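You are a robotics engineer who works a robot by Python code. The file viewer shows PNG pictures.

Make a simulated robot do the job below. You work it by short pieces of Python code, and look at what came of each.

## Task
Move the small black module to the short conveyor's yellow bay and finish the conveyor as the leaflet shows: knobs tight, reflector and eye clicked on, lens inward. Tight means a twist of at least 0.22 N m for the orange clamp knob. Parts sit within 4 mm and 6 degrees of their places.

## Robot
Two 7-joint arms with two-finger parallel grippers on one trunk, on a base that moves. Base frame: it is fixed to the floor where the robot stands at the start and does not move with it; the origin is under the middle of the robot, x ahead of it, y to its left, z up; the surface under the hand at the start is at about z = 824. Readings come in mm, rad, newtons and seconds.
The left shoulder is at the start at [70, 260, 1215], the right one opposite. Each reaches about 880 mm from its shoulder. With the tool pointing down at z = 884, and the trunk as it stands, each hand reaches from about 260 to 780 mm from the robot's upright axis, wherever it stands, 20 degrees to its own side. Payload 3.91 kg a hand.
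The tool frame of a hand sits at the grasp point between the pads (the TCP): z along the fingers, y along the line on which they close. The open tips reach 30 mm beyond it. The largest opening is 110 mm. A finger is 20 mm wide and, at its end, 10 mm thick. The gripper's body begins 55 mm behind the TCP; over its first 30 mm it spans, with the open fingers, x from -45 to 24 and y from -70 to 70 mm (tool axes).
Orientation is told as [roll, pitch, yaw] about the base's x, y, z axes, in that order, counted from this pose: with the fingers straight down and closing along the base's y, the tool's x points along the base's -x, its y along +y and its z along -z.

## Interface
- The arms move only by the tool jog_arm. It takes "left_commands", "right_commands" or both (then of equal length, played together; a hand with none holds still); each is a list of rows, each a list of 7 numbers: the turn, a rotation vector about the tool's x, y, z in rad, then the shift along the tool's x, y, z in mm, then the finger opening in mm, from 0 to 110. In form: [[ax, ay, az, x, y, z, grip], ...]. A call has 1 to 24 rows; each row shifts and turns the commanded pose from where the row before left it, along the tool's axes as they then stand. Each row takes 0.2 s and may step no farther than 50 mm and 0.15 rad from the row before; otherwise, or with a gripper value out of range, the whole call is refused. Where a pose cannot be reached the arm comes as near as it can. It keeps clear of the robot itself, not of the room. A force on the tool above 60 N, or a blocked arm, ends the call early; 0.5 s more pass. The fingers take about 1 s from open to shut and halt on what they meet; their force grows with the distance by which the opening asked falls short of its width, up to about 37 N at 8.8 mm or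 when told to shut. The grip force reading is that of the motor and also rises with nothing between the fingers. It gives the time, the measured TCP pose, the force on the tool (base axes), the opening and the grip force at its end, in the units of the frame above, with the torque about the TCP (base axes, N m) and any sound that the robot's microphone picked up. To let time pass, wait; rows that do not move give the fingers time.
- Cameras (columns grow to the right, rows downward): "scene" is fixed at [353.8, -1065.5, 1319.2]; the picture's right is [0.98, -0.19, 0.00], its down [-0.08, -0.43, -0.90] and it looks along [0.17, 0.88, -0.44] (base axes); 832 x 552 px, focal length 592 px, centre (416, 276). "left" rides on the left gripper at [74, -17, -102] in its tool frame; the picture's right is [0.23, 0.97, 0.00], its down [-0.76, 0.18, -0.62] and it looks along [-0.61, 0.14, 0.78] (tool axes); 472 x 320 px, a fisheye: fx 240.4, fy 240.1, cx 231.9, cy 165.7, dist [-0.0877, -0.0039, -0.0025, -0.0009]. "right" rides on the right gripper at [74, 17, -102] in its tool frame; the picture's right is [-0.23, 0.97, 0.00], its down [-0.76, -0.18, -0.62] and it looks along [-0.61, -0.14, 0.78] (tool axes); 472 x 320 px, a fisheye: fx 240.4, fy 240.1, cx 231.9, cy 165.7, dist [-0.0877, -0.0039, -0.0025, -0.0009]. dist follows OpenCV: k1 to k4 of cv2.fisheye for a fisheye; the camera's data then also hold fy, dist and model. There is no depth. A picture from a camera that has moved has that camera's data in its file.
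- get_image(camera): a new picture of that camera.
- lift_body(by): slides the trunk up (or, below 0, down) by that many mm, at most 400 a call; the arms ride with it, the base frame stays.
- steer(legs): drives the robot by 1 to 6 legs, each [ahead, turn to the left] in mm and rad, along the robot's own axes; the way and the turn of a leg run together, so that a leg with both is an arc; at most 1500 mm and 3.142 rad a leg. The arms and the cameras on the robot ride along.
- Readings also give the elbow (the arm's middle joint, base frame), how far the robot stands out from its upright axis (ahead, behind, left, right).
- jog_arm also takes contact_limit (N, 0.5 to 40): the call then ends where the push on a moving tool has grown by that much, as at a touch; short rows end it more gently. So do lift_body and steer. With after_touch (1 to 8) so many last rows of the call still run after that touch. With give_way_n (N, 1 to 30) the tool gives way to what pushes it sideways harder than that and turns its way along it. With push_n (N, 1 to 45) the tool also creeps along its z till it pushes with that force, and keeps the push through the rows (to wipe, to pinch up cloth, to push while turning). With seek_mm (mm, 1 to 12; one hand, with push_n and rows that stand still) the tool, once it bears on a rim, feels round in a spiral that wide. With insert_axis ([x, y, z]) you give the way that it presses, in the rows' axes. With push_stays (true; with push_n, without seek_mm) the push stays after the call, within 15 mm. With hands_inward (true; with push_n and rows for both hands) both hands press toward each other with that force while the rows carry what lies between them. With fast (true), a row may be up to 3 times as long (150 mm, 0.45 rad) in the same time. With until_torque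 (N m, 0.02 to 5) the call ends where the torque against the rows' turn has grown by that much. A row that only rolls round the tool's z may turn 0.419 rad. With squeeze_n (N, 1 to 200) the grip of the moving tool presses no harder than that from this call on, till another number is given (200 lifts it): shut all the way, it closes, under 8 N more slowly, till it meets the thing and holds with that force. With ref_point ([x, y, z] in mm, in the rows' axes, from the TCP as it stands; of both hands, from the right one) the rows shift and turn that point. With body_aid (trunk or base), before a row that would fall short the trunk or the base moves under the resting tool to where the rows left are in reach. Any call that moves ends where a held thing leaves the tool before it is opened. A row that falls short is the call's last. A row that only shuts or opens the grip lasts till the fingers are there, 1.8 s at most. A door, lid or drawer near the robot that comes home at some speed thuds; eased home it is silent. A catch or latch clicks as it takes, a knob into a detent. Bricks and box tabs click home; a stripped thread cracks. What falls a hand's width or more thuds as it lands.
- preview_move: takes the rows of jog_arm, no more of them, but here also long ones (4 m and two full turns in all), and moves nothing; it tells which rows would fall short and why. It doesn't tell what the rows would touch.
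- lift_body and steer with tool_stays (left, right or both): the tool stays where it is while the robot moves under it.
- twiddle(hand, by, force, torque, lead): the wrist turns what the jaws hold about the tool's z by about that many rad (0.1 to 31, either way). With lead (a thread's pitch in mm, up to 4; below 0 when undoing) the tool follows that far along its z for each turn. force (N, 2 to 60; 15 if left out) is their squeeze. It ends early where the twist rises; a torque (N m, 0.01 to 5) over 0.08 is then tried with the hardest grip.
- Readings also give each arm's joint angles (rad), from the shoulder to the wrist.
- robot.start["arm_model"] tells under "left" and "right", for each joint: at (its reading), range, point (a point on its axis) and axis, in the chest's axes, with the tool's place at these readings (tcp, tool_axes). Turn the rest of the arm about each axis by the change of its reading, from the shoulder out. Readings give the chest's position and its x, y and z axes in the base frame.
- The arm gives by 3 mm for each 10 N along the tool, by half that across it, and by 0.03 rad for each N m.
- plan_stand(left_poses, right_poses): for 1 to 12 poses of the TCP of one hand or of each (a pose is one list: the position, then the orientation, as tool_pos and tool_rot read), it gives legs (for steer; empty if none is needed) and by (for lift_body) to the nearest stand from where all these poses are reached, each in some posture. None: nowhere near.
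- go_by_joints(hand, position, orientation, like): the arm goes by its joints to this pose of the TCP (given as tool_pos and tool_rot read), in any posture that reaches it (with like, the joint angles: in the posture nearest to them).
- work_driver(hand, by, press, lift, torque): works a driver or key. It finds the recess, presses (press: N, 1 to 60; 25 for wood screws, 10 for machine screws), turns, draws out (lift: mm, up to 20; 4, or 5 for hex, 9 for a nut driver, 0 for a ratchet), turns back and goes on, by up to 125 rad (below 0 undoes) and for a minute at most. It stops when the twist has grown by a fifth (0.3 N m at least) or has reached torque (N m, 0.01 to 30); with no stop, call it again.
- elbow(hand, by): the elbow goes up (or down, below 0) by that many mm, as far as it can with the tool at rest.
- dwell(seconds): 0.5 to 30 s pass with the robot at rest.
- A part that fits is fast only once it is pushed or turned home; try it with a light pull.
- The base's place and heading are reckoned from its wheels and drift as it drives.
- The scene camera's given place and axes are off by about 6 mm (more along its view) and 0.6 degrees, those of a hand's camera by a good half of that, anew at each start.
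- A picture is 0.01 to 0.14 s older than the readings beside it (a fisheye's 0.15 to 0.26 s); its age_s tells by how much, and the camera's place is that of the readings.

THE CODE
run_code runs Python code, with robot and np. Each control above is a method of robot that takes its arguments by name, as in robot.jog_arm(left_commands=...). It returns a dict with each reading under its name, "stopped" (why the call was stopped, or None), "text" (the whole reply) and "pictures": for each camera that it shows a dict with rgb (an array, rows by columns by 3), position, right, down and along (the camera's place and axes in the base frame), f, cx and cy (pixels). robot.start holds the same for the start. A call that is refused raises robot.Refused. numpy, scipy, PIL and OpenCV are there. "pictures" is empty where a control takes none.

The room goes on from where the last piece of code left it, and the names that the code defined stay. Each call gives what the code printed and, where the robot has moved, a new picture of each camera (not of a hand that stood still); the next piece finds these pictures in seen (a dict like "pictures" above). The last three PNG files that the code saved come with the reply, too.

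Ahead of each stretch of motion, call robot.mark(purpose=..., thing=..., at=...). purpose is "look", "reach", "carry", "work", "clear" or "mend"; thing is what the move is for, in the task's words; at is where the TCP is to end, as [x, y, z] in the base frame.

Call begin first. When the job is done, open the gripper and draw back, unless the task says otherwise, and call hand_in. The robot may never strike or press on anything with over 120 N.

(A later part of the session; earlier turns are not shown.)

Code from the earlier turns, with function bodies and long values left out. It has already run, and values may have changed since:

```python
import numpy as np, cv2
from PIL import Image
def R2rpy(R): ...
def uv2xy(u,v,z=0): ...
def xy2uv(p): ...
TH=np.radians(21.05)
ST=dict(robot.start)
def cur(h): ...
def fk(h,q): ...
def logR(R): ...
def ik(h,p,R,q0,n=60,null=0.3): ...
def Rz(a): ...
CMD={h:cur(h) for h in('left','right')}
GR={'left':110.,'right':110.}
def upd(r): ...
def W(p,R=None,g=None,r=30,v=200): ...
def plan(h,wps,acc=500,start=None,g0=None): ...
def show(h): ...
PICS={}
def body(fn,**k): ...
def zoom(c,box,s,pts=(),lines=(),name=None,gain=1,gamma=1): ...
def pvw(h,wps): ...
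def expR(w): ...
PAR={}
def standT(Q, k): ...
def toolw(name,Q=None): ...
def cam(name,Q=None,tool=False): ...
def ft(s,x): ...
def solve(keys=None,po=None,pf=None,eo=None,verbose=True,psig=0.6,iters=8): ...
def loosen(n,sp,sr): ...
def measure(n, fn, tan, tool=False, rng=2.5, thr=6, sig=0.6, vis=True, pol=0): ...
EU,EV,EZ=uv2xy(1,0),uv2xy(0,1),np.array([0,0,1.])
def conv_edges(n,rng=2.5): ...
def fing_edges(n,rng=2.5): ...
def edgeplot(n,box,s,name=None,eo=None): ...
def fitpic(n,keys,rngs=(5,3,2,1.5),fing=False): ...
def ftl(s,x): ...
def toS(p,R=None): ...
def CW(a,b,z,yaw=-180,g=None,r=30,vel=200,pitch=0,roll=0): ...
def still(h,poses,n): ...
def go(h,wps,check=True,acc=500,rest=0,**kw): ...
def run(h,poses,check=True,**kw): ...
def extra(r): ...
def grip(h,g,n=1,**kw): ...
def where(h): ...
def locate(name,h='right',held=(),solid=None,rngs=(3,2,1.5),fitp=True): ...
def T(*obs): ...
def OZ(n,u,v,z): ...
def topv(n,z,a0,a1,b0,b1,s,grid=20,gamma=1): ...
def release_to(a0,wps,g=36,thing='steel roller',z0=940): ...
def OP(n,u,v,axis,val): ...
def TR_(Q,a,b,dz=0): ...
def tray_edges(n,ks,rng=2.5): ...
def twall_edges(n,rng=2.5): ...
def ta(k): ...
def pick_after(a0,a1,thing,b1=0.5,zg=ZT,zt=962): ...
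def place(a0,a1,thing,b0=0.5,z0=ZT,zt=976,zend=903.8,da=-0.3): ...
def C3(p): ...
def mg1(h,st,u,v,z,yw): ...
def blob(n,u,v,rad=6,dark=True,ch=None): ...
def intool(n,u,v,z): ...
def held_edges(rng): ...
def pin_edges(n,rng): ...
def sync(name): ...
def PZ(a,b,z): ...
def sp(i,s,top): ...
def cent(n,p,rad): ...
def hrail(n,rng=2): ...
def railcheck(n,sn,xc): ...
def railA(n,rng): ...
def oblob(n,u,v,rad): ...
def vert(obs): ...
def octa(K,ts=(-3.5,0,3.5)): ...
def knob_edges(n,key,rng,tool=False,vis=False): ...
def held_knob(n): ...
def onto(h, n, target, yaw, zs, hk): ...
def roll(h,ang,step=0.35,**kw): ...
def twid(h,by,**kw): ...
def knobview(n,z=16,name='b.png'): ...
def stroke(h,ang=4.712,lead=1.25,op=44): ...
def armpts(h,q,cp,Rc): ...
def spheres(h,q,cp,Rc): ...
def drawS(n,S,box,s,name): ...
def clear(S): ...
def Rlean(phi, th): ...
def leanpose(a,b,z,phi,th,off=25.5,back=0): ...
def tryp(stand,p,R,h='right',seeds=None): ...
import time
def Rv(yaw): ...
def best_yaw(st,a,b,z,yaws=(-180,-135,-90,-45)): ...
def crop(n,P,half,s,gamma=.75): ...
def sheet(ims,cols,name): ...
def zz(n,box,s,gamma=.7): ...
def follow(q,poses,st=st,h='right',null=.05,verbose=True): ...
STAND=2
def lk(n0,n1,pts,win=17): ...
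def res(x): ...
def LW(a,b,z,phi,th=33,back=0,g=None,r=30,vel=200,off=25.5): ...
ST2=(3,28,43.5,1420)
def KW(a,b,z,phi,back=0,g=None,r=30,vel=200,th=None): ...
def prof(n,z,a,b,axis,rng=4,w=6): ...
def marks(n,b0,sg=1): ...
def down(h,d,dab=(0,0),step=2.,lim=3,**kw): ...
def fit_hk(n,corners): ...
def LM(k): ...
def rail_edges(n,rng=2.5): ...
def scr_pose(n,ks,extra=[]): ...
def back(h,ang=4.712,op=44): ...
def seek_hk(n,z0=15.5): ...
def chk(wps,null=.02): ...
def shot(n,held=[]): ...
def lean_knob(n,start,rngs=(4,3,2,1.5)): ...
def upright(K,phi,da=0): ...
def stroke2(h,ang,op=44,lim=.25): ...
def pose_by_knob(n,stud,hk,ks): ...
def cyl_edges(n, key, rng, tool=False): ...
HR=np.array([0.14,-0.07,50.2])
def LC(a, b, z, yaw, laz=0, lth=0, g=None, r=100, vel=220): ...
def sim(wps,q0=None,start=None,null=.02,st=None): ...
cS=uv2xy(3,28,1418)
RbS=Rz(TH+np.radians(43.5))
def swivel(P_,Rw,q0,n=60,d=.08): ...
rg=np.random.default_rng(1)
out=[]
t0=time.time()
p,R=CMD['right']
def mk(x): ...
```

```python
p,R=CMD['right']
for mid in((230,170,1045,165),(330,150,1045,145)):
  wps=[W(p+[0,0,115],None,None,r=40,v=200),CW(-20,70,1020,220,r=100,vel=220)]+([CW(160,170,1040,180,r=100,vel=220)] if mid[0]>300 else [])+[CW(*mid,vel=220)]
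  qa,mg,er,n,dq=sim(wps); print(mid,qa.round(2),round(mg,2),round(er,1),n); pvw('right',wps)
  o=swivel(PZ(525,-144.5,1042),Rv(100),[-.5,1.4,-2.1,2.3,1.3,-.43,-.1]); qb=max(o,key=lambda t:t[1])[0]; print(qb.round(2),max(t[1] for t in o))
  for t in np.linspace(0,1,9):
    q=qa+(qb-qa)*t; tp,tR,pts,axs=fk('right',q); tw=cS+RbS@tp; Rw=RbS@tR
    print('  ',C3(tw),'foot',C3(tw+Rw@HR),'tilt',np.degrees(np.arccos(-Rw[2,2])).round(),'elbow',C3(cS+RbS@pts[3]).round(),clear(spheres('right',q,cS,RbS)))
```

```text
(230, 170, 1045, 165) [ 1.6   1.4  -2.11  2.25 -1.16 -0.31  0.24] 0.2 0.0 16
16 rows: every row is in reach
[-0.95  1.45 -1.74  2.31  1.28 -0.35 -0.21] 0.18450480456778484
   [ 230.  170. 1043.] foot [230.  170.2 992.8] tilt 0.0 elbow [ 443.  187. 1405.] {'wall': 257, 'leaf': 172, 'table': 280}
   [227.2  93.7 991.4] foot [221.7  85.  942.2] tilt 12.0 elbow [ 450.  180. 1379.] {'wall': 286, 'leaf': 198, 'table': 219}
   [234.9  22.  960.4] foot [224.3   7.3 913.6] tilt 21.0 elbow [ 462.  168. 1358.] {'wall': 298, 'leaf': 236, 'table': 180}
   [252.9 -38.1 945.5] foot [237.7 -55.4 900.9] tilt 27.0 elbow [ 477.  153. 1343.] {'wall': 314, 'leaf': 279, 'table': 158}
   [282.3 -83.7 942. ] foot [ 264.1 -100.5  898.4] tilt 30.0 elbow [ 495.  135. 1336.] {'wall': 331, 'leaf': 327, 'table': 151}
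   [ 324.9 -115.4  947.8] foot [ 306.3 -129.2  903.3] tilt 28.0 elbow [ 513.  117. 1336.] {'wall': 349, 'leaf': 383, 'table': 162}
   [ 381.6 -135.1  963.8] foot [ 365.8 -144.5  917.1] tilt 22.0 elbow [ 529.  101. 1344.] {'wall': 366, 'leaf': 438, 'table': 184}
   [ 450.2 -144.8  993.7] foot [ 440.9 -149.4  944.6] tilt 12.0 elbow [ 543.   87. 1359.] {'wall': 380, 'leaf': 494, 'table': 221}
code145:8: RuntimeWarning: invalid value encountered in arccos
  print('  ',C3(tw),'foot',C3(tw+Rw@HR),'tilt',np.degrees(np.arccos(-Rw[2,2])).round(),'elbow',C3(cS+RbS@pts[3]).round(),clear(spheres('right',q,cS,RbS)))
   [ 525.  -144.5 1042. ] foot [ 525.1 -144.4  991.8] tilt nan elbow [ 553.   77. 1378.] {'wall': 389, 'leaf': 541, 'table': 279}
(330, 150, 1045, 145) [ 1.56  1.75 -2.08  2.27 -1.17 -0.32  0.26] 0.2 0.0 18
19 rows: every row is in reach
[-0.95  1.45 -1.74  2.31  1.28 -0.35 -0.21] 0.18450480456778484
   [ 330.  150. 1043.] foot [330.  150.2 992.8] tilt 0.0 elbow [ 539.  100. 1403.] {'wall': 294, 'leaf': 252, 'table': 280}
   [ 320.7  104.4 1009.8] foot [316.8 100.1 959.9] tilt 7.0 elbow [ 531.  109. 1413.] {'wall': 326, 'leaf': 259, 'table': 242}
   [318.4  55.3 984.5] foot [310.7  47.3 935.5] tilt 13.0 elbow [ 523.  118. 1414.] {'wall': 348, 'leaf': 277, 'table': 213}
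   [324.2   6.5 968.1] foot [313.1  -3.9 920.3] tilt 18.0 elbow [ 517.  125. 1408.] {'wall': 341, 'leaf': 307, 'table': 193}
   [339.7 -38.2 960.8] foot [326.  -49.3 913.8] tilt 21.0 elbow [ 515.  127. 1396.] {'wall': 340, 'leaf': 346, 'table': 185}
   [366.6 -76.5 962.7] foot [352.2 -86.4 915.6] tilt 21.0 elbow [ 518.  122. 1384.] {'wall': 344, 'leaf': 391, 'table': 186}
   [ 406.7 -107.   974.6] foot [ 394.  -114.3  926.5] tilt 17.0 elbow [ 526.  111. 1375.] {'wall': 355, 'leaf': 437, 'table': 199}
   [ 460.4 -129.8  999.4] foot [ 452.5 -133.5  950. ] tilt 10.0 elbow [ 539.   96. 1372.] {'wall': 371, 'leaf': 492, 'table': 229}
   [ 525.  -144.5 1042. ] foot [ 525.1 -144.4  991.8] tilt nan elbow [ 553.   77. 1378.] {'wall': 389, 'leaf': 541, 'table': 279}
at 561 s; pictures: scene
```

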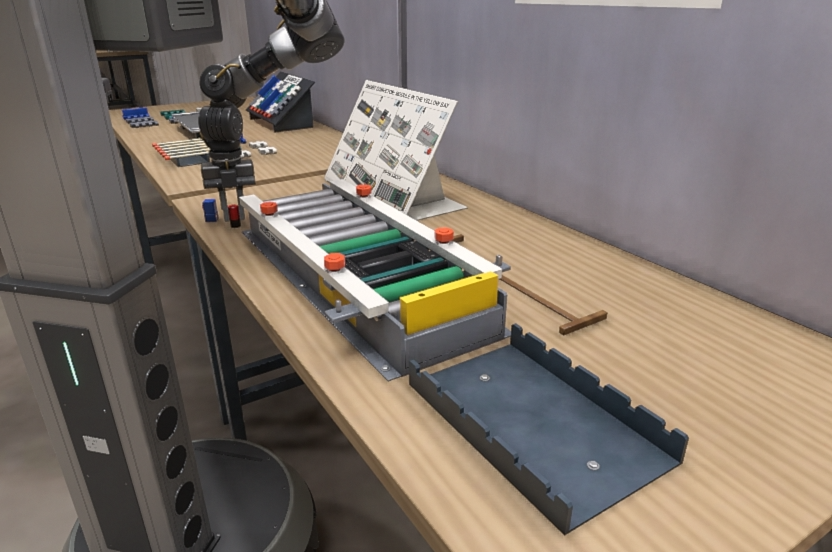

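```python
p,R=CMD['right']
for stp in((440,85),(460,60),(480,35),(495,15)):
    wps=[W(p+[0,0,110],None,None,r=40,v=200),CW(-20,60,1003,220,r=100,vel=220),CW(250,165,1003,165,r=130,vel=220),CW(stp[0],stp[1],1003,118,vel=220)]
    qa,mg,er,n,dq=sim(wps); o=swivel(PZ(stp[0],stp[1],1003),Rv(118),qa,d=.05); zs=np.array([e[2] for _,_,e in o]); i=zs.argmax(); i0=np.argmin([np.abs(q-qa).sum() for q,_,_ in o])
    print(stp,qa.round(2),round(mg,2),n,'top',o[i][0].round(2),'rise',round(zs[i]-zs[i0]),'min margin between',round(min(m for _,m,_ in o[min(i,i0):max(i,i0)+1]),2))
    for dz in(0,2,6):
        j=[k for k in range(i,i0+1) if zs[k]>=zs[i]-dz][-1]; w=wps[-1]; r_=sim([CW(525,-144.5,1002,100),CW(525,-144.5,948,100)],q0=o[j][0],start=(w['p'],w['R'])); print('    ',dz,o[j][0][0].round(2),r_[0].round(2),round(r_[1],2),round(r_[2],1))
```

```text
(440, 85) [ 1.27  2.   -2.21  2.19 -0.7  -0.37  0.26] 0.21 21 top [-0.19  1.86 -1.37  2.2  -0.01 -0.34  0.34] rise 54 min margin between 0.31
     0 -0.19 [-0.47  1.32 -2.    2.07  1.08 -0.5   0.03] 0.23 0.0
     2 0.09 [-0.31  1.3  -2.21  2.06  1.14 -0.51  0.04] 0.22 0.0
     6 0.36 [-0.2   1.27 -2.36  2.06  1.2  -0.52  0.05] 0.02 0.0
(460, 60) [ 1.26  2.07 -2.27  2.2  -0.64 -0.37  0.16] 0.21 21 top [ 0.17  1.86 -1.74  2.21 -0.   -0.35  0.23] rise 44 min margin between 0.3
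     0 0.17 [-0.27  1.29 -2.27  2.06  1.16 -0.51  0.05] 0.17 0.0
     2 0.45 [-0.21  1.27 -2.35  2.06  1.19 -0.52  0.05] 0.0 0.0
     6 0.64 [-0.21  1.27 -2.35  2.06  1.19 -0.52  0.05] 0.0 9.4
(480, 35) [ 1.25  2.14 -2.33  2.2  -0.57 -0.37  0.06] 0.21 21 top [ 0.51  1.9  -2.09  2.21 -0.01 -0.35  0.12] rise 36 min margin between 0.24
     0 0.51 [-0.21  1.27 -2.35  2.06  1.19 -0.52  0.05] 0.0 0.7
     2 0.7 [-0.21  1.27 -2.35  2.06  1.19 -0.52  0.05] 0.0 31.3
     6 0.86 [ 1.5   2.57 -2.57  2.13 -0.44 -0.44 -0.31] 0.0 165.3
(495, 15) [ 1.24  2.2  -2.38  2.2  -0.52 -0.36 -0.02] 0.19 22 top [ 0.69  1.95 -2.29  2.2  -0.01 -0.35  0.04] rise 30 min margin between 0.19
     0 0.69 [-0.2   1.27 -2.36  2.06  1.2  -0.52  0.05] 0.0 34.0
     2 0.84 [ 1.5   2.57 -2.57  2.13 -0.44 -0.44 -0.31] 0.0 165.3
     6 0.95 [ 1.5   2.57 -2.57  2.13 -0.44 -0.44 -0.31] 0.0 165.3
at 561 s; pictures: none, as the robot has not moved
```

```python
wps=[W(p+[0,0,115],None,None,r=35,v=200),CW(-20,60,1008,220,r=100,vel=220),CW(250,165,1008,165,r=130,vel=220),CW(442,80,1008,118,vel=220)]
robot.mark(purpose='carry',thing='reflector',at=CW(525,-145.5,948,100)['p'].round(0).tolist())
r=go('right',wps,acc=600)
assert not r['stopped']
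r=body(robot.elbow,hand='right',by=60); show('right'); print(ST['right_elbow'],r['stopped'],where('right'))
wps=[CW(525,-144.5,1002,100,vel=220)]; pvw('right',wps+[CW(525,-144.5,946,100)])
```

```text
right t 566.0 uvz [ 353.5  468.2 1007.9] rpy [  0.34   0.   117.38] err [-0.5  3.3 -0.1] F [-0.6 -0.3 -0.4] T [ 0.02 -0.02  0.02] w 22.9 gf 37.0 q [ 1.36  2.06 -2.2   2.21 -0.82 -0.36  0.25] stop None
left t 567.8 uvz [-476.1   56.5 1031.7] rpy [ 0.4  -0.17 65.7 ] err [0.8 0.2 0.5] F [ 0.7 -0.1  0.8] T [-0.01  0.01  0.02] w 47.6 gf 0.0 q [ 1.8   0.74 -2.55  2.28 -0.8  -0.35 -3.  ] stop None
right t 567.8 uvz [ 352.8  467.  1008.9] rpy [  0.11   0.11 117.15] err [-0.5  3.3 -0.1] F [ 1.  -0.6  0.1] T [-0.03  0.02  0.02] w 22.9 gf 37.0 q [ 0.67  1.91 -1.91  2.22 -0.37 -0.35  0.29] stop None
[26.2, 2.7, 1.121] [26.1, 4.9, 1416.0] [437.0, 284.0, 581.0, 695.0]
right t 567.8 uvz [ 352.8  467.  1008.9] rpy [  0.11   0.11 117.15] err [-0.5  3.3 -0.1] F [ 1.  -0.6  0.1] T [-0.03  0.02  0.02] w 22.9 gf 37.0 q [ 0.67  1.91 -1.91  2.22 -0.37 -0.35  0.29] stop None
[590.4, -263.9, 1483.9] None [ 440.7   82.2 1008.9]
9 rows: every row is in reach
at 568 s; pictures: scene, right
```

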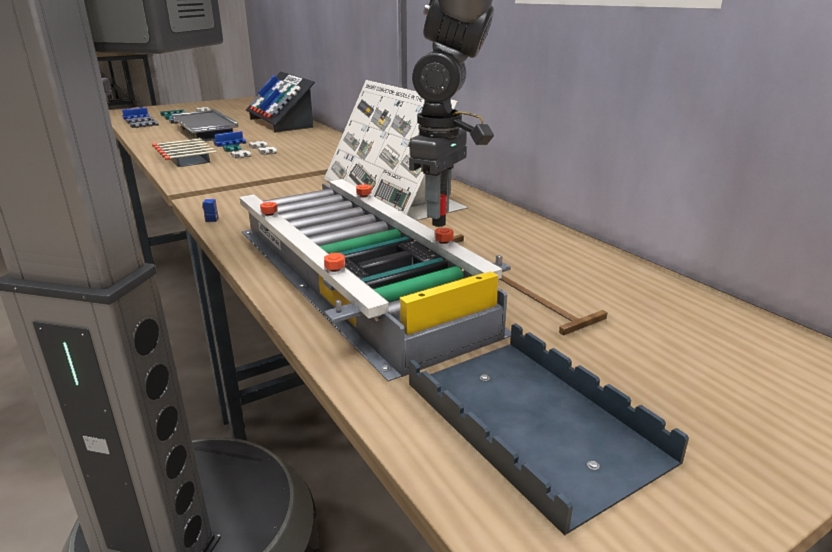

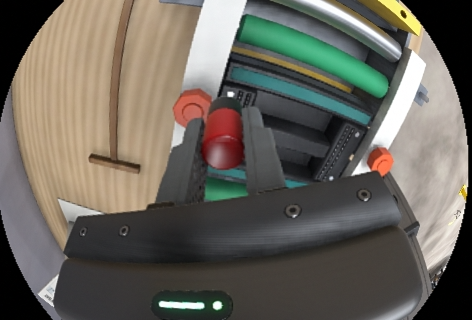

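```python
for wps in ([CW(525,-144.5,1002,100,vel=220)],[CW(525,-144.5,1002,100,vel=120)],[CW(460,-60,1005,108,r=60),CW(525,-144.5,1002,100,vel=160)],[CW(540,0,1005,108,r=60),CW(525,-144.5,1002,100,vel=160)]):
    print(sim(wps)); 
q=follow(np.array(ST['right_joint angles']),[(PZ(*(np.array([441,82,1008])*(1-t)+t*np.array([525,-144.5,1002]))),Rv(118-18*t)) for t in np.linspace(0,1,9)],st=ST2,null=.005)
```

```text
(array([-0.246,  1.336, -2.45 ,  2.205,  1.348, -0.441, -0.101]), np.float64(0.0), np.float64(16.14749416090619), 8, np.float64(0.5119307218349008))
(array([-0.254,  1.338, -2.438,  2.205,  1.343, -0.441, -0.101]), np.float64(0.0), np.float64(6.931711195170699), 11, np.float64(0.3500138582324759))
(array([-0.248,  1.336, -2.447,  2.205,  1.347, -0.441, -0.101]), np.float64(0.0), np.float64(3.594513259705507), 8, np.float64(0.536249392778237))
(array([-0.249,  1.337, -2.446,  2.205,  1.346, -0.441, -0.101]), np.float64(0.0), np.float64(36.93078764207632), 9, np.float64(0.4760722310906527))
0 [ 451.5   53.7 1007.2] [ 0.66  1.91 -2.03  2.24 -0.23 -0.39  0.26] err 0.0 margin 0.27(j4) {'wall': 376, 'leaf': 354, 'table': 244}
1 [ 462.    25.4 1006.5] [ 0.64  1.91 -2.16  2.27 -0.08 -0.43  0.21] err 0.0 margin 0.25(j4) {'wall': 397, 'leaf': 377, 'table': 243}
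2 [ 472.5   -2.9 1005.8] [ 0.64  1.9  -2.31  2.28  0.08 -0.45  0.14] err 0.0 margin 0.23(j4) {'wall': 400, 'leaf': 400, 'table': 242}
3 [ 483.   -31.2 1005. ] [ 0.63  1.86 -2.48  2.29  0.28 -0.46  0.07] err 0.0 margin 0.08(j3) {'wall': 397, 'leaf': 423, 'table': 241}
4 [ 493.5  -59.6 1004.2] [ 0.42  1.71 -2.57  2.28  0.64 -0.46  0.01] err 1.6 margin 0.00(j3) {'wall': 367, 'leaf': 447, 'table': 241}
5 [ 504.   -87.9 1003.5] [ 0.15  1.56 -2.55  2.27  0.97 -0.46 -0.04] err 0.0 margin 0.00(j3) {'wall': 354, 'leaf': 471, 'table': 240}
6 [ 514.5 -116.2 1002.8] [-0.08  1.44 -2.5   2.24  1.19 -0.45 -0.08] err 0.0 margin 0.01(j3) {'wall': 354, 'leaf': 495, 'table': 239}
7 [ 525.  -144.5 1002. ] [-0.28  1.34 -2.41  2.21  1.33 -0.44 -0.1 ] err 0.0 margin 0.08(j3) {'wall': 365, 'leaf': 515, 'table': 239}
at 568 s; pictures: none, as the robot has not moved
```

```python
wps=[CW(468,-55,1010,108,r=60,vel=140),CW(524.5,-144.5,1002,100,vel=130)]
print(sim(wps))
r=go('right',wps,rest=2)
shot('R42',[([-14,-14,0],[14,14,52])])
Image.fromarray(zoom(cam('R42'),(150,20,310,150),7,pts=[PZ(525,-146,916),PZ(525,-146,898.5)],gamma=1)).save('a.png'); print(C3(toolw('R42')[0]))
```

```text
(array([-0.254,  1.338, -2.438,  2.206,  1.344, -0.442, -0.103]), np.float64(0.0), np.float64(11.489324154169752), 10, np.float64(0.405489735172803))
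right t 570.3 uvz [ 433.7  242.8 1003.5] rpy [ 0.4  -0.23 99.5 ] err [1.5 4.1 1.5] F [-0.2 -0.2  0.1] T [-0.05 -0.01  0.01] w 22.9 gf 36.9 q [-0.3   1.38 -2.37  2.21  1.3  -0.42 -0.1 ] stop None
[ 526.1 -140.3 1003.6]
at 570 s; pictures: scene, right, a.png
```

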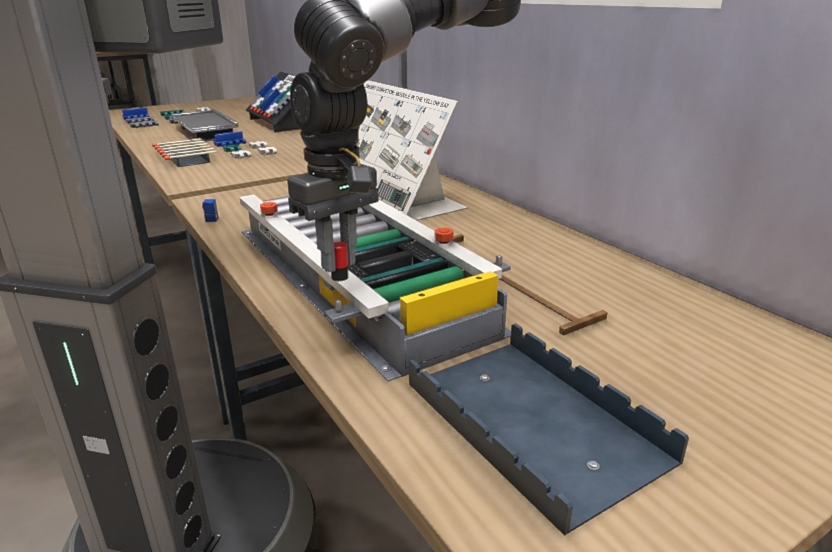

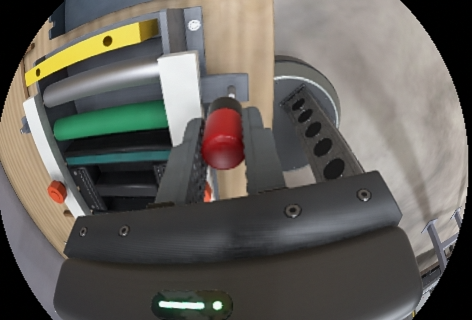

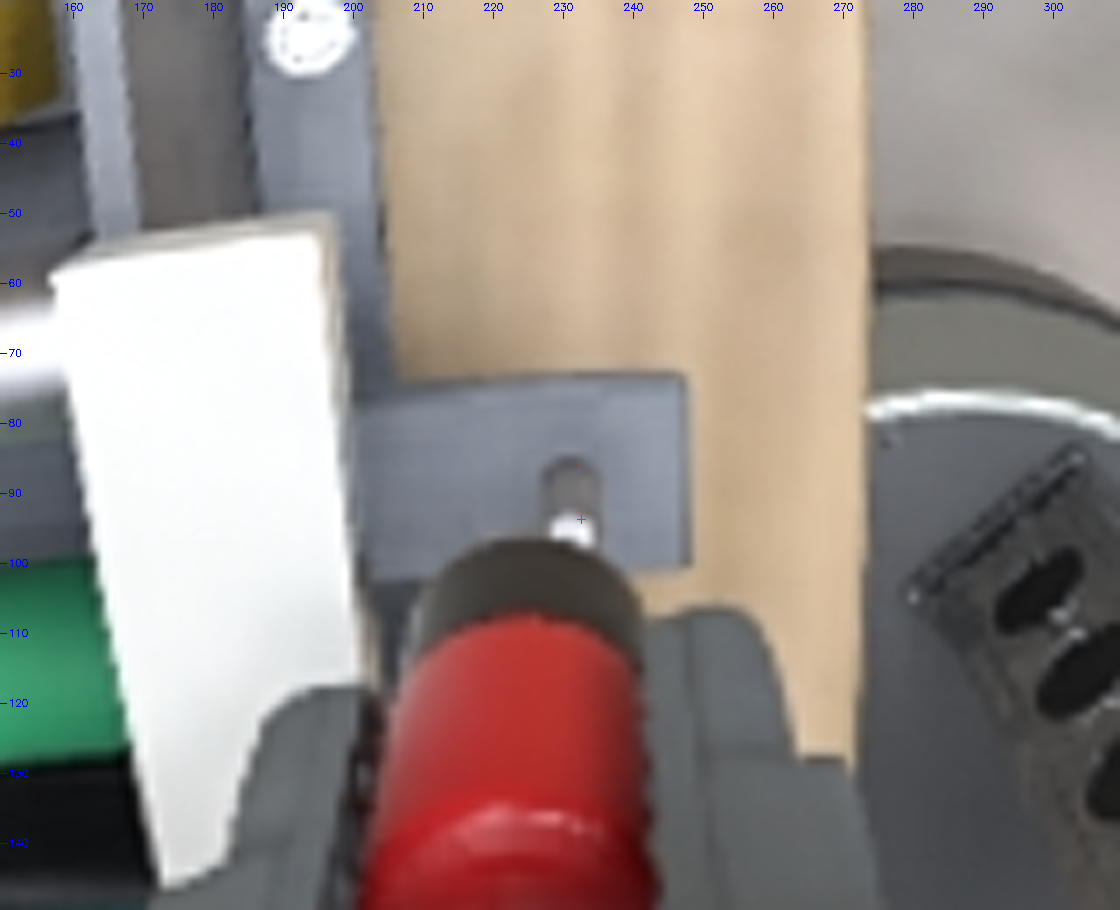

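```python
def rail_end_edges(n,rng=2.5):
    c=PICS[n]; S0=c['solid']; c['solid']=dict(rollers=[],module=0,extra=[]); E=[]
    for s in(1,-1):
        bb=s*np.arange(92,117,4.); E+=measure(n,lambda Q,c,bb=bb:PZ(565.3+0*bb,bb,914.3),EV,rng=rng,thr=20,sig=.6)
    c['solid']=S0; return E
loosen('R42',3,.006)
for rng in(4,3,2):
    E=rail_edges('R42',rng)+rail_end_edges('R42',rng); sd=solve(['pic_R42'],po=[],pf=[],eo=E,verbose=rng==2)
p,R=toolw('R42'); print(C3(p),np.degrees(R2rpy(R)-[0,0,TH+PAR['conv'][2]]).round(2),xy2uv(PAR['pic_R42'][:3]).round(2),sd['pic_R42'][:3].round(2))
edgeplot('R42',(10,0,310,220),4,'b.png',eo=E)
Image.fromarray(np.hstack([topv('R42',916,505,545,-166,-126,14,grid=5),topv('R42',898.5,505,545,-166,-126,14,grid=5)])).save('a.png')
for rng in(2,1.5):
    E=cyl_edges('R42','hr',rng,True); sd=solve(['hr'],po=[],pf=[],eo=E,verbose=False)
print(PAR['hr'])
```

```text
it 4 n 49 median |r| 0.196 prior 1.7
[ 525.6 -142.7 1004.3] [  0.4   -0.03 100.33] [-0.56 -2.44  0.7 ] [0.34 0.47 1.37]
[-0.191 -0.159 11.614  1.603 50.409 11.96 ]
at 570 s; pictures: b.png, a.png
```

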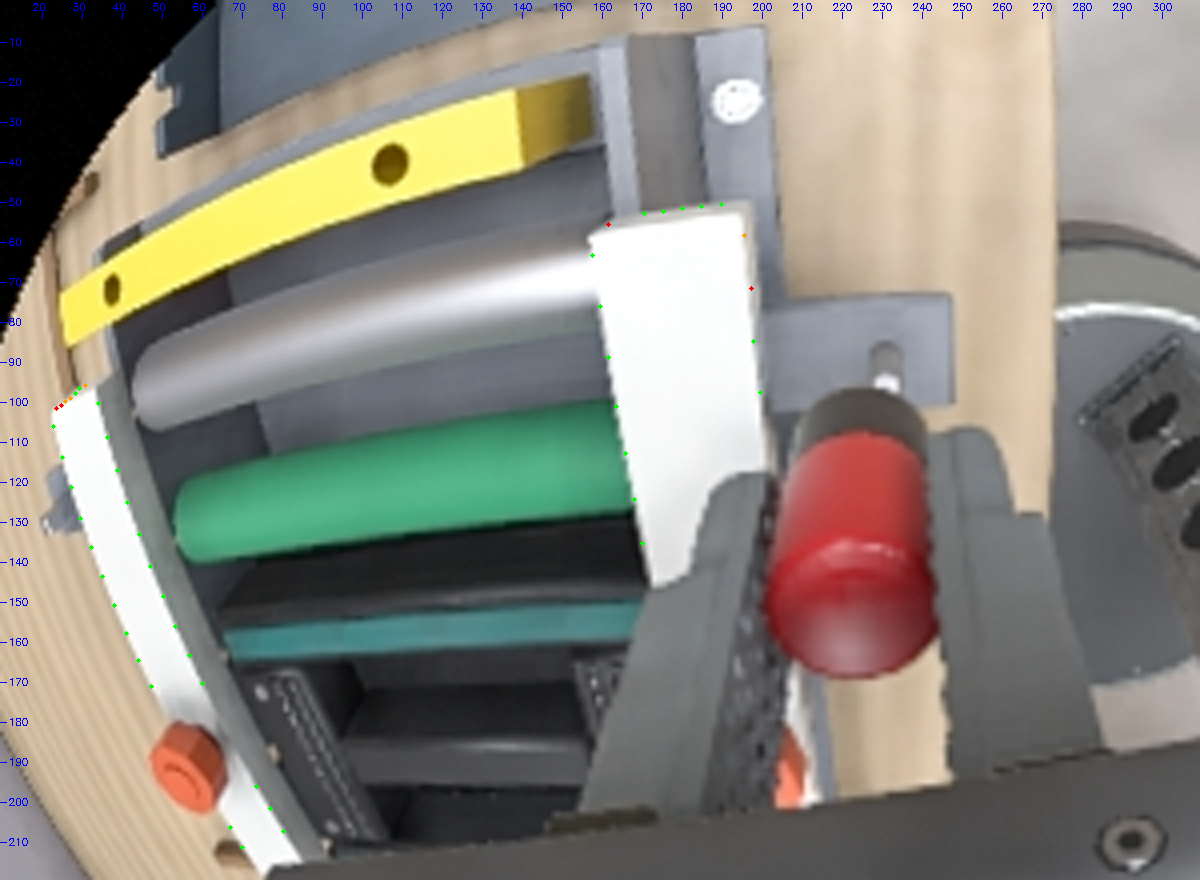

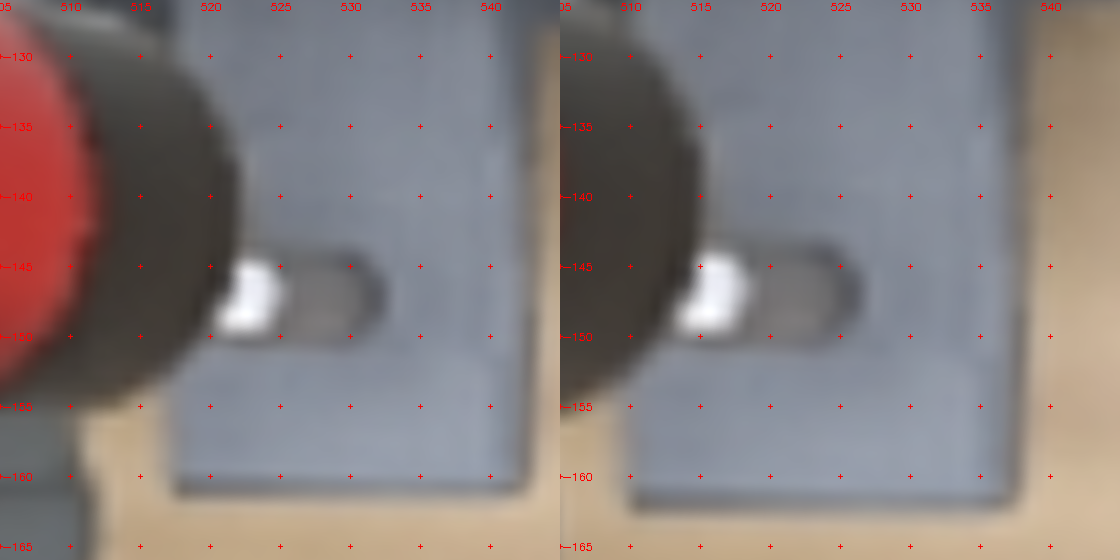

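```python
def brk(n,a,b,sa=1,sb=-1):
    return [prof(n,898.5,a+sa*14.5,b+sb*8,'a',rng=3.5,w=4),prof(n,898.5,a+sa*14.5,b-sb*10,'a',rng=3.5,w=4),prof(n,898.5,a+sa*9,b+sb*15.3,'b',rng=3.5,w=2.5),prof(n,914.3,a+sa*25,b-sb*59.3,'b',rng=3,w=5)]
PN=(522.7,-147.1); print(brk('R42',*PN))
sync('R42')
wps=[CW(PN[0],PN[1],985,100,r=8,vel=90),CW(PN[0],PN[1],971.5,100,vel=50)]
r=go('right',wps,rest=2)
shot('R43',[([-14,-14,0],[14,14,52])]); PAR['pic_R43']=PAR['pic_R42'].copy()
p,R=toolw('R43'); print('foot',C3(p+R@[0,-.1,50.4]),np.degrees(R2rpy(R)-[0,0,TH+PAR['conv'][2]]).round(2)); print(brk('R43',*PN))
Image.fromarray(np.hstack([topv('R42',898.5,505,575,-170,-80,8,grid=10),topv('R43',898.5,505,575,-170,-80,8,grid=10)])).save('a.png')
```

```text
[(np.float64(538.31), 53), (np.float64(536.62), 21), (np.float64(-162.76), 32), (np.float64(-87.57), 69)]
right t 571.3 uvz [430.8 240.5 968.8] rpy [ 0.    0.17 98.98] err [ 0.5  4.3 -2.7] F [-0.4  0.1 -0.4] T [-0.   -0.01 -0.04] w 22.9 gf 36.8 q [-0.39  1.33 -2.18  2.14  1.2  -0.48 -0.04] stop None
foot [ 523.1 -145.8  919.4] [-0.07  0.31 99.74]
[(np.float64(538.89), 37), (np.float64(538.27), 14), (np.float64(-161.72), 36), (np.float64(-86.24), 111)]
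at 571 s; pictures: scene, right, a.png
```

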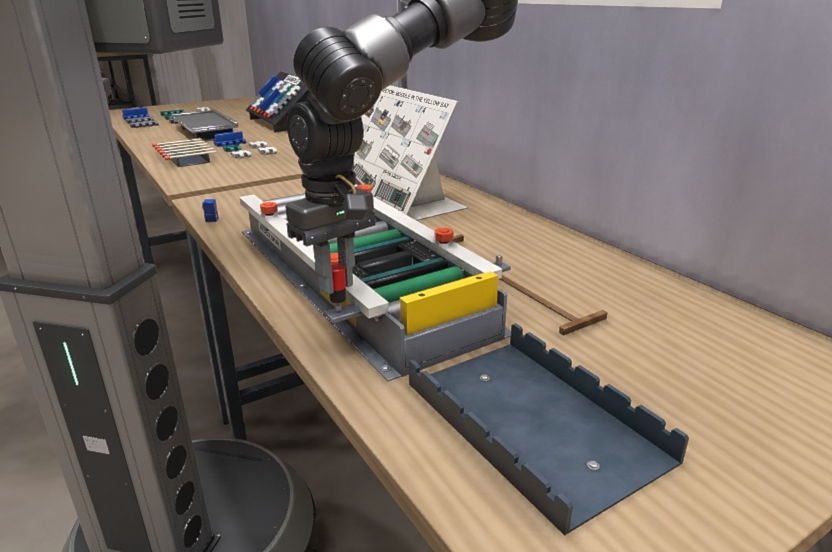

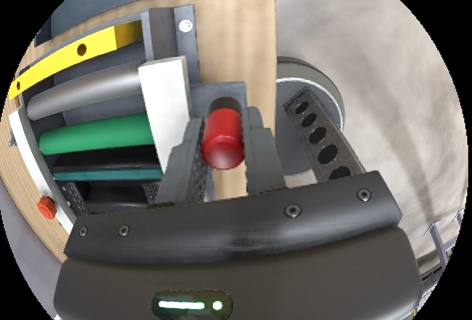

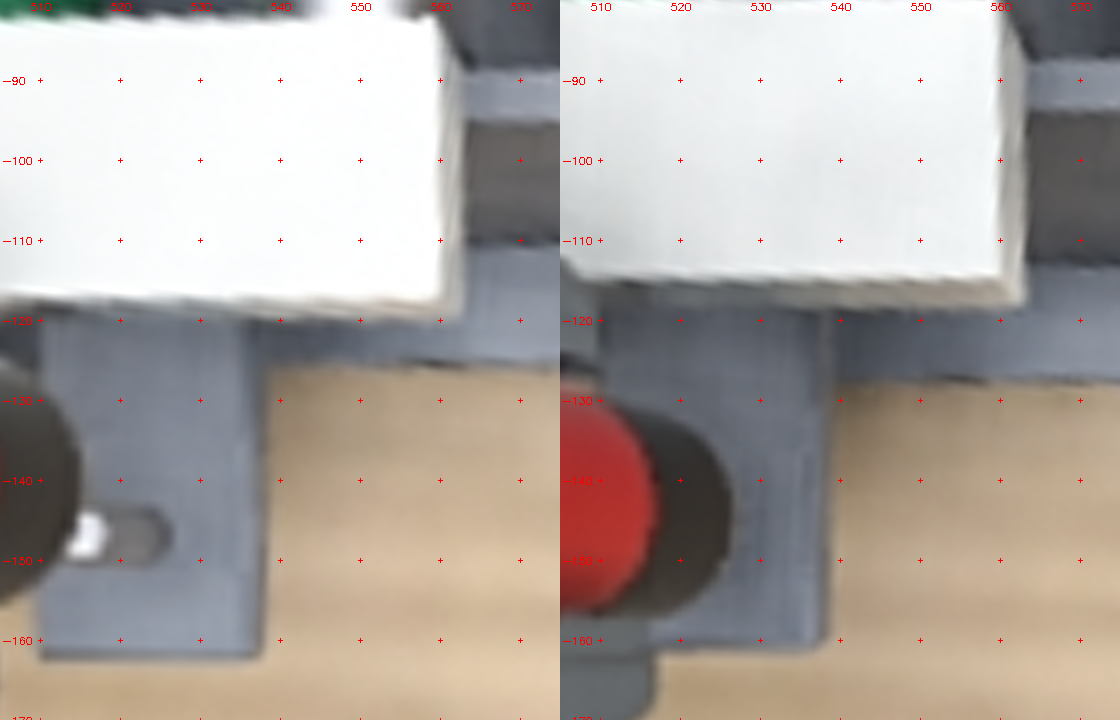

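```python
sync('R43'); z0=cur('right')[0][2]
robot.mark(purpose='work',thing='reflector',at=(cur('right')[0]-[0,0,21]).round(0).tolist())
r=down('right',23,(0,-.1),step=2.5,lim=5); print('went',round(z0-cur('right')[0][2],1)); print([l for l in r['text'].split('\n') if 'sound' in l or 'heard' in l or 'click' in l], {k:v for k,v in r.items() if k not in('text','pictures') and not k.startswith(('left','right'))})
```

```text
| heard: snap / stopped in row 10 (right hand): the force on the tool changed by as much as was asked; the commanded pose now lies on the row's line, as far along as the tool got
right t 574.1 uvz [430.5 239.3 949.3] rpy [-0.11  0.11 99.1 ] err [0. 0. 0.] F [ 0.3 -1.3 -0.4] T [0.03 0.06 0.01] w 22.9 gf 37.0 q [-0.41  1.31 -2.09  2.08  1.12 -0.5   0.02] stop stopped in row 10 (right hand): the force on the tool changed by as much as was asked; the commanded pose now lies on the row's line, as far along as the tool got
went 19.5
['heard: snap'] {'stopped': "stopped in row 10 (right hand): the force on the tool changed by as much as was asked; the commanded pose now lies on the row's line, as far along as the tool got", 'time_s': 574.1, 'trunk travel left (down, up)': [-927.0, 13.0], 'robot x, y, heading': [26.2, 2.7, 1.121], 'stands out': [438.0, 284.0, 581.0, 694.0], 'chest position': [25.0, 5.2, 1416.2], 'chest axes': [[0.4342, 0.9008, 0.0], [-0.9008, 0.4342, 0.0], [0.0, 0.0, 1.0]], 'heard': 'snap', 'stopped in row 10 (right hand)': "the force on the tool changed by as much as was asked; the commanded pose now lies on the row's line, as far along as the tool got"}
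at 574 s; pictures: scene, right
```

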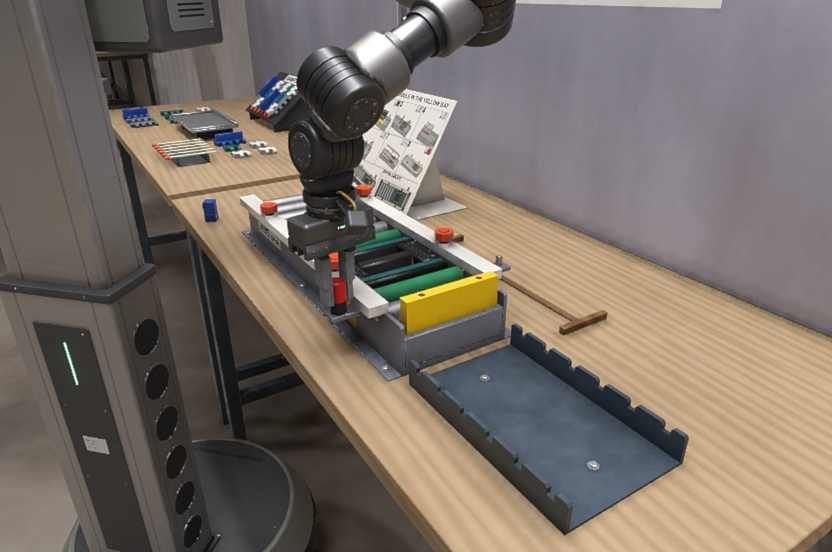

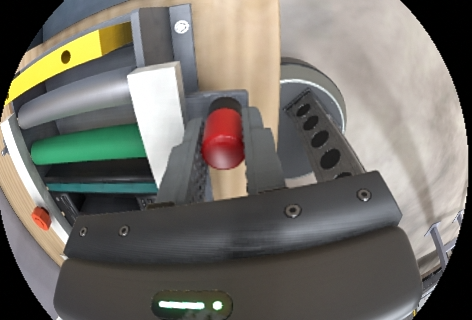

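```python
def press(h,F,n=4):
    z0=cur(h)[0][2]; r=robot.jog_arm(**{h+'_commands':[[0,0,0,0,0,0,GR[h]]]*n},push_n=F); upd(r); extra(r); CMD[h]=cur(h); show(h); print('pressed',round(z0-cur(h)[0][2],1),r.get('heard'),ST.get(h+'_mean force')); return r
zA=cur('right')[0][2]
r=press('right',14,5)
shot('R44',[([-14,-14,0],[14,14,52])])
for rng in(3,2,1.5):
    E=cyl_edges('R44','hr',rng,True); sd=solve(['hr'],po=[],pf=[],eo=E,verbose=False)
print(PAR['hr'])
```

```text
right t 575.2 uvz [430.4 239.2 949.3] rpy [-0.11  0.11 98.98] err [0. 0. 0.] F [-1.3  0.9 14.2] T [0.08 0.1  0.02] w 22.9 gf 37.0 q [-0.41  1.31 -2.09  2.08  1.12 -0.5   0.02] stop None
pressed 0.0 None [0.98, 1.47, 11.98]
[-0.155 -0.15  11.587  1.461 50.62  11.933]
at 575 s; pictures: scene
```

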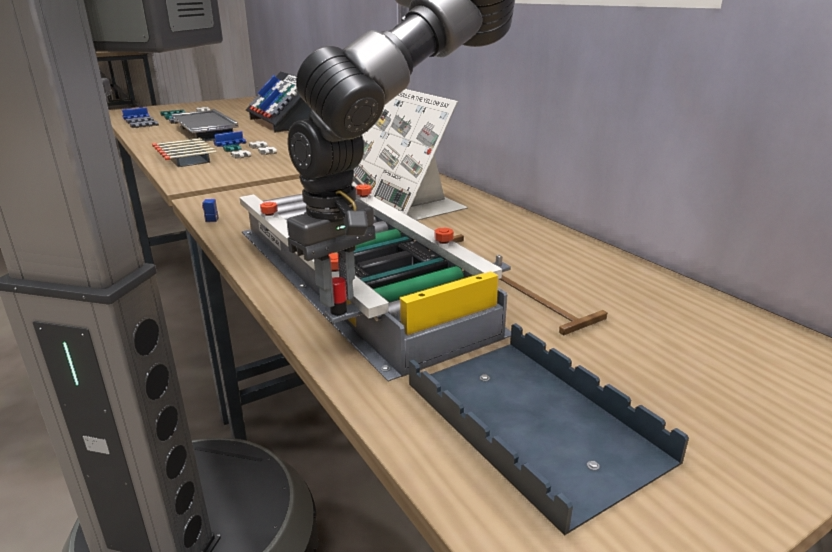

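```python
def lightpull(h,F=2.5):
    z0=cur(h)[0][2]
    def st(d,n=3):
        r=robot.jog_arm(**{h+'_commands':[[0,0,0,0,0,-d,GR[h]]]+[[0,0,0,0,0,0,GR[h]]]*n}); upd(r); extra(r); f=ST[h+'_mean force'][2]; print('up %.1f: Fz %.1f, rose %.1f'%(d,f,cur(h)[0][2]-z0),r.get('heard'),r['stopped']); return f
    f=st(0.5); k=0
    while f>-F*.7 and k<3 and cur(h)[0][2]-z0<2.5:
        f=st(max(.4,(f+F)*.28)); k+=1
    CMD[h]=cur(h); return f
f=lightpull('right')
```

```text
up 0.5: Fz 11.1, rose 0.0 None None
up 3.8: Fz 1.0, rose 0.0 None None
up 1.0: Fz -2.8, rose 0.0 None None
at 578 s; pictures: scene
```

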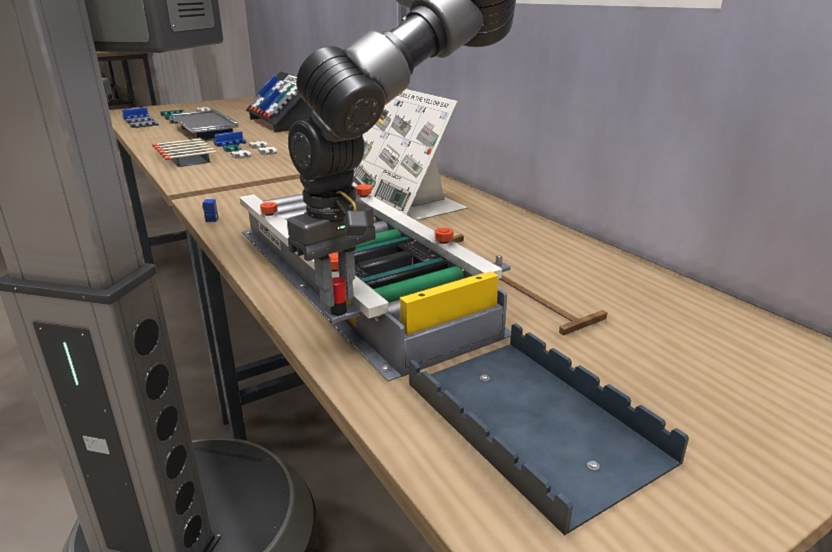

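```python
EY=(-175.9,-148.9); YE=151.4
p,R=cur('right'); p=p+[0,0,.8]; CMD['right']=(p,R)
def mkw(): return [W(p+[0,0,50],None,40,r=14,v=150),CW(430,50,992,115,r=90,vel=220),CW(230,140,990,128,r=90,vel=220,g=44),CW(20,55,990,140,r=90,vel=220),CW(EY[0],EY[1],960,YE,r=30,vel=220),CW(EY[0],EY[1],917,YE,vel=160)]
wps=mkw(); g0=GR['right']; GR['right']=40
print(sim(wps)); q=chk(wps+[CW(EY[0],EY[1],867,YE)]); print(len(plan('right',wps,700))); GR['right']=g0
w=CW(EY[0],EY[1],867,YE)
print(sim([W(w['p']+[0,0,115],None,None,r=35,v=200),CW(-20,60,1008,160,r=100,vel=220),CW(250,165,1008,170,r=130,vel=220),CW(525,146,1005,180,vel=220),CW(525,146,948,180)],q0=q,start=(w['p'],w['R'])))
print(xy2uv(cur('left')[0]),C3(cur('left')[0]))
```

```text
(array([ 1.168, -0.184, -1.973,  1.499, -1.219, -0.372,  1.393]), np.float64(0.0), np.float64(6.1596802297865185), 26, np.float64(0.3093458732523202))
0 [ 522.9 -144.1 1000.1] [-0.56  1.38 -2.04  2.21  1.23 -0.44 -0.11] err 0.0 margin 0.24(j5) {'wall': 391, 'leaf': 522, 'table': 193}
1 [430.  50. 992.] [-0.15  1.79 -1.46  2.26  0.05 -0.47  0.33] err 0.0 margin 0.22(j4) {'wall': 331, 'leaf': 354, 'table': 228}
2 [230. 140. 990.] [ 0.32  1.3  -0.81  2.21 -1.33 -0.49  0.83] err 0.0 margin 0.13(j5) {'wall': 300, 'leaf': 171, 'table': 227}
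3 [ 20.  55. 990.] [ 1.17  0.65 -1.69  2.16 -1.44 -0.47  1.39] err 4.1 margin 0.00(j5) {'wall': 245, 'leaf': 153, 'table': 226}
4 [-175.9 -148.9  960. ] [ 1.25 -0.18 -1.92  1.61 -1.29 -0.33  1.5 ] err 0.0 margin 0.04(j5) {'wall': 258, 'leaf': 211, 'table': 197}
5 [-175.9 -148.9  917. ] [ 1.2  -0.2  -2.03  1.51 -1.17 -0.34  1.42] err 0.0 margin 0.19(j5) {'wall': 420, 'leaf': 325, 'table': 154}
6 [-175.9 -148.9  867. ] [ 1.1  -0.21 -2.07  1.35 -1.09 -0.37  1.28] err 0.0 margin 0.19(j2) {'wall': 431, 'leaf': 314, 'table': 104}
29 rows: every row is in reach
26
(array([ 1.458,  1.941, -2.446,  1.737, -0.593, -0.098, -1.08 ]), np.float64(0.11953090012051293), np.float64(4.787810071226253e-13), 25, np.float64(0.19661629681404952))
[-476.855   56.981 1032.2  ] [-379.6 -338.6 1032.2]
at 578 s; pictures: scene
```

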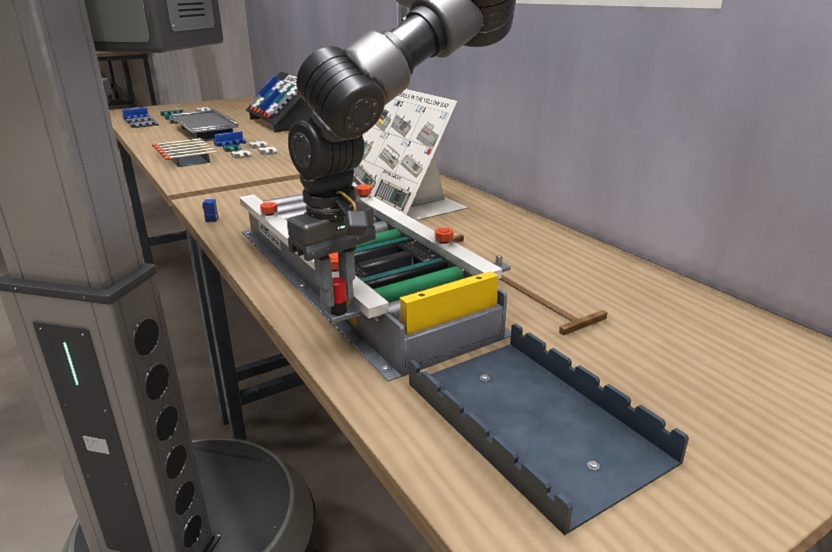

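```python
robot.mark(purpose='clear',thing='reflector',at=(p+[0,0,46]).round(0).tolist())
r=run('right',[(p,R,40),(p+[0,0,8],R,40),(p+[0,0,30],R,40),(p+[0,0,46],R,40)])
wps=mkw()[1:]; ps=plan('right',wps,700); print(len(ps))
if len(ps)>24: wps[-1]['v']=220; ps=plan('right',wps,900); print(len(ps))
robot.mark(purpose='reach',thing='eye',at=CW(EY[0],EY[1],867,YE)['p'].round(0).tolist())
assert not r['stopped']
r=run('right',ps); r=grip('right',44,2)
shot('R45'); Image.fromarray(zoom(cam('R45'),(170,50,290,150),9,pts=[PZ(EY[0],EY[1],865)],gamma=.8)).save('a.png'); print(C3(toolw('R45')[0]))
Image.fromarray(topv('R45',865,-205,-145,-180,-120,12,grid=10)).save('b.png')
```

```text
right t 579.4 uvz [430.3 239.5 995.1] rpy [-0.17  0.06 99.04] err [-0.2  0.3 -1. ] F [-0.5  0.5 -0.1] T [ 0.01  0.02 -0.02] w 40.0 gf 0.1 q [-0.5   1.37 -2.12  2.2   1.25 -0.44 -0.11] stop None
24
right t 584.8 uvz [-266.4  244.7  913.7] rpy [  0.23   0.   150.44] err [ 1.8 -3.1 -3.3] F [0.8 0.6 0.2] T [-0.01 -0.03  0.  ] w 43.9 gf 0.2 q [ 1.19 -0.19 -2.01  1.51 -1.19 -0.35  1.42] stop None
right t 585.2 uvz [-266.3  244.6  913.8] rpy [  0.23   0.   150.44] err [ 1.8 -3.3 -3.2] F [0.5 0.  0.2] T [0.   0.01 0.02] w 43.9 gf 0.1 q [ 1.19 -0.19 -2.01  1.52 -1.19 -0.35  1.42] stop None
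[-174.1 -151.9  914. ]
at 585 s; pictures: scene, right, a.png, b.png
```

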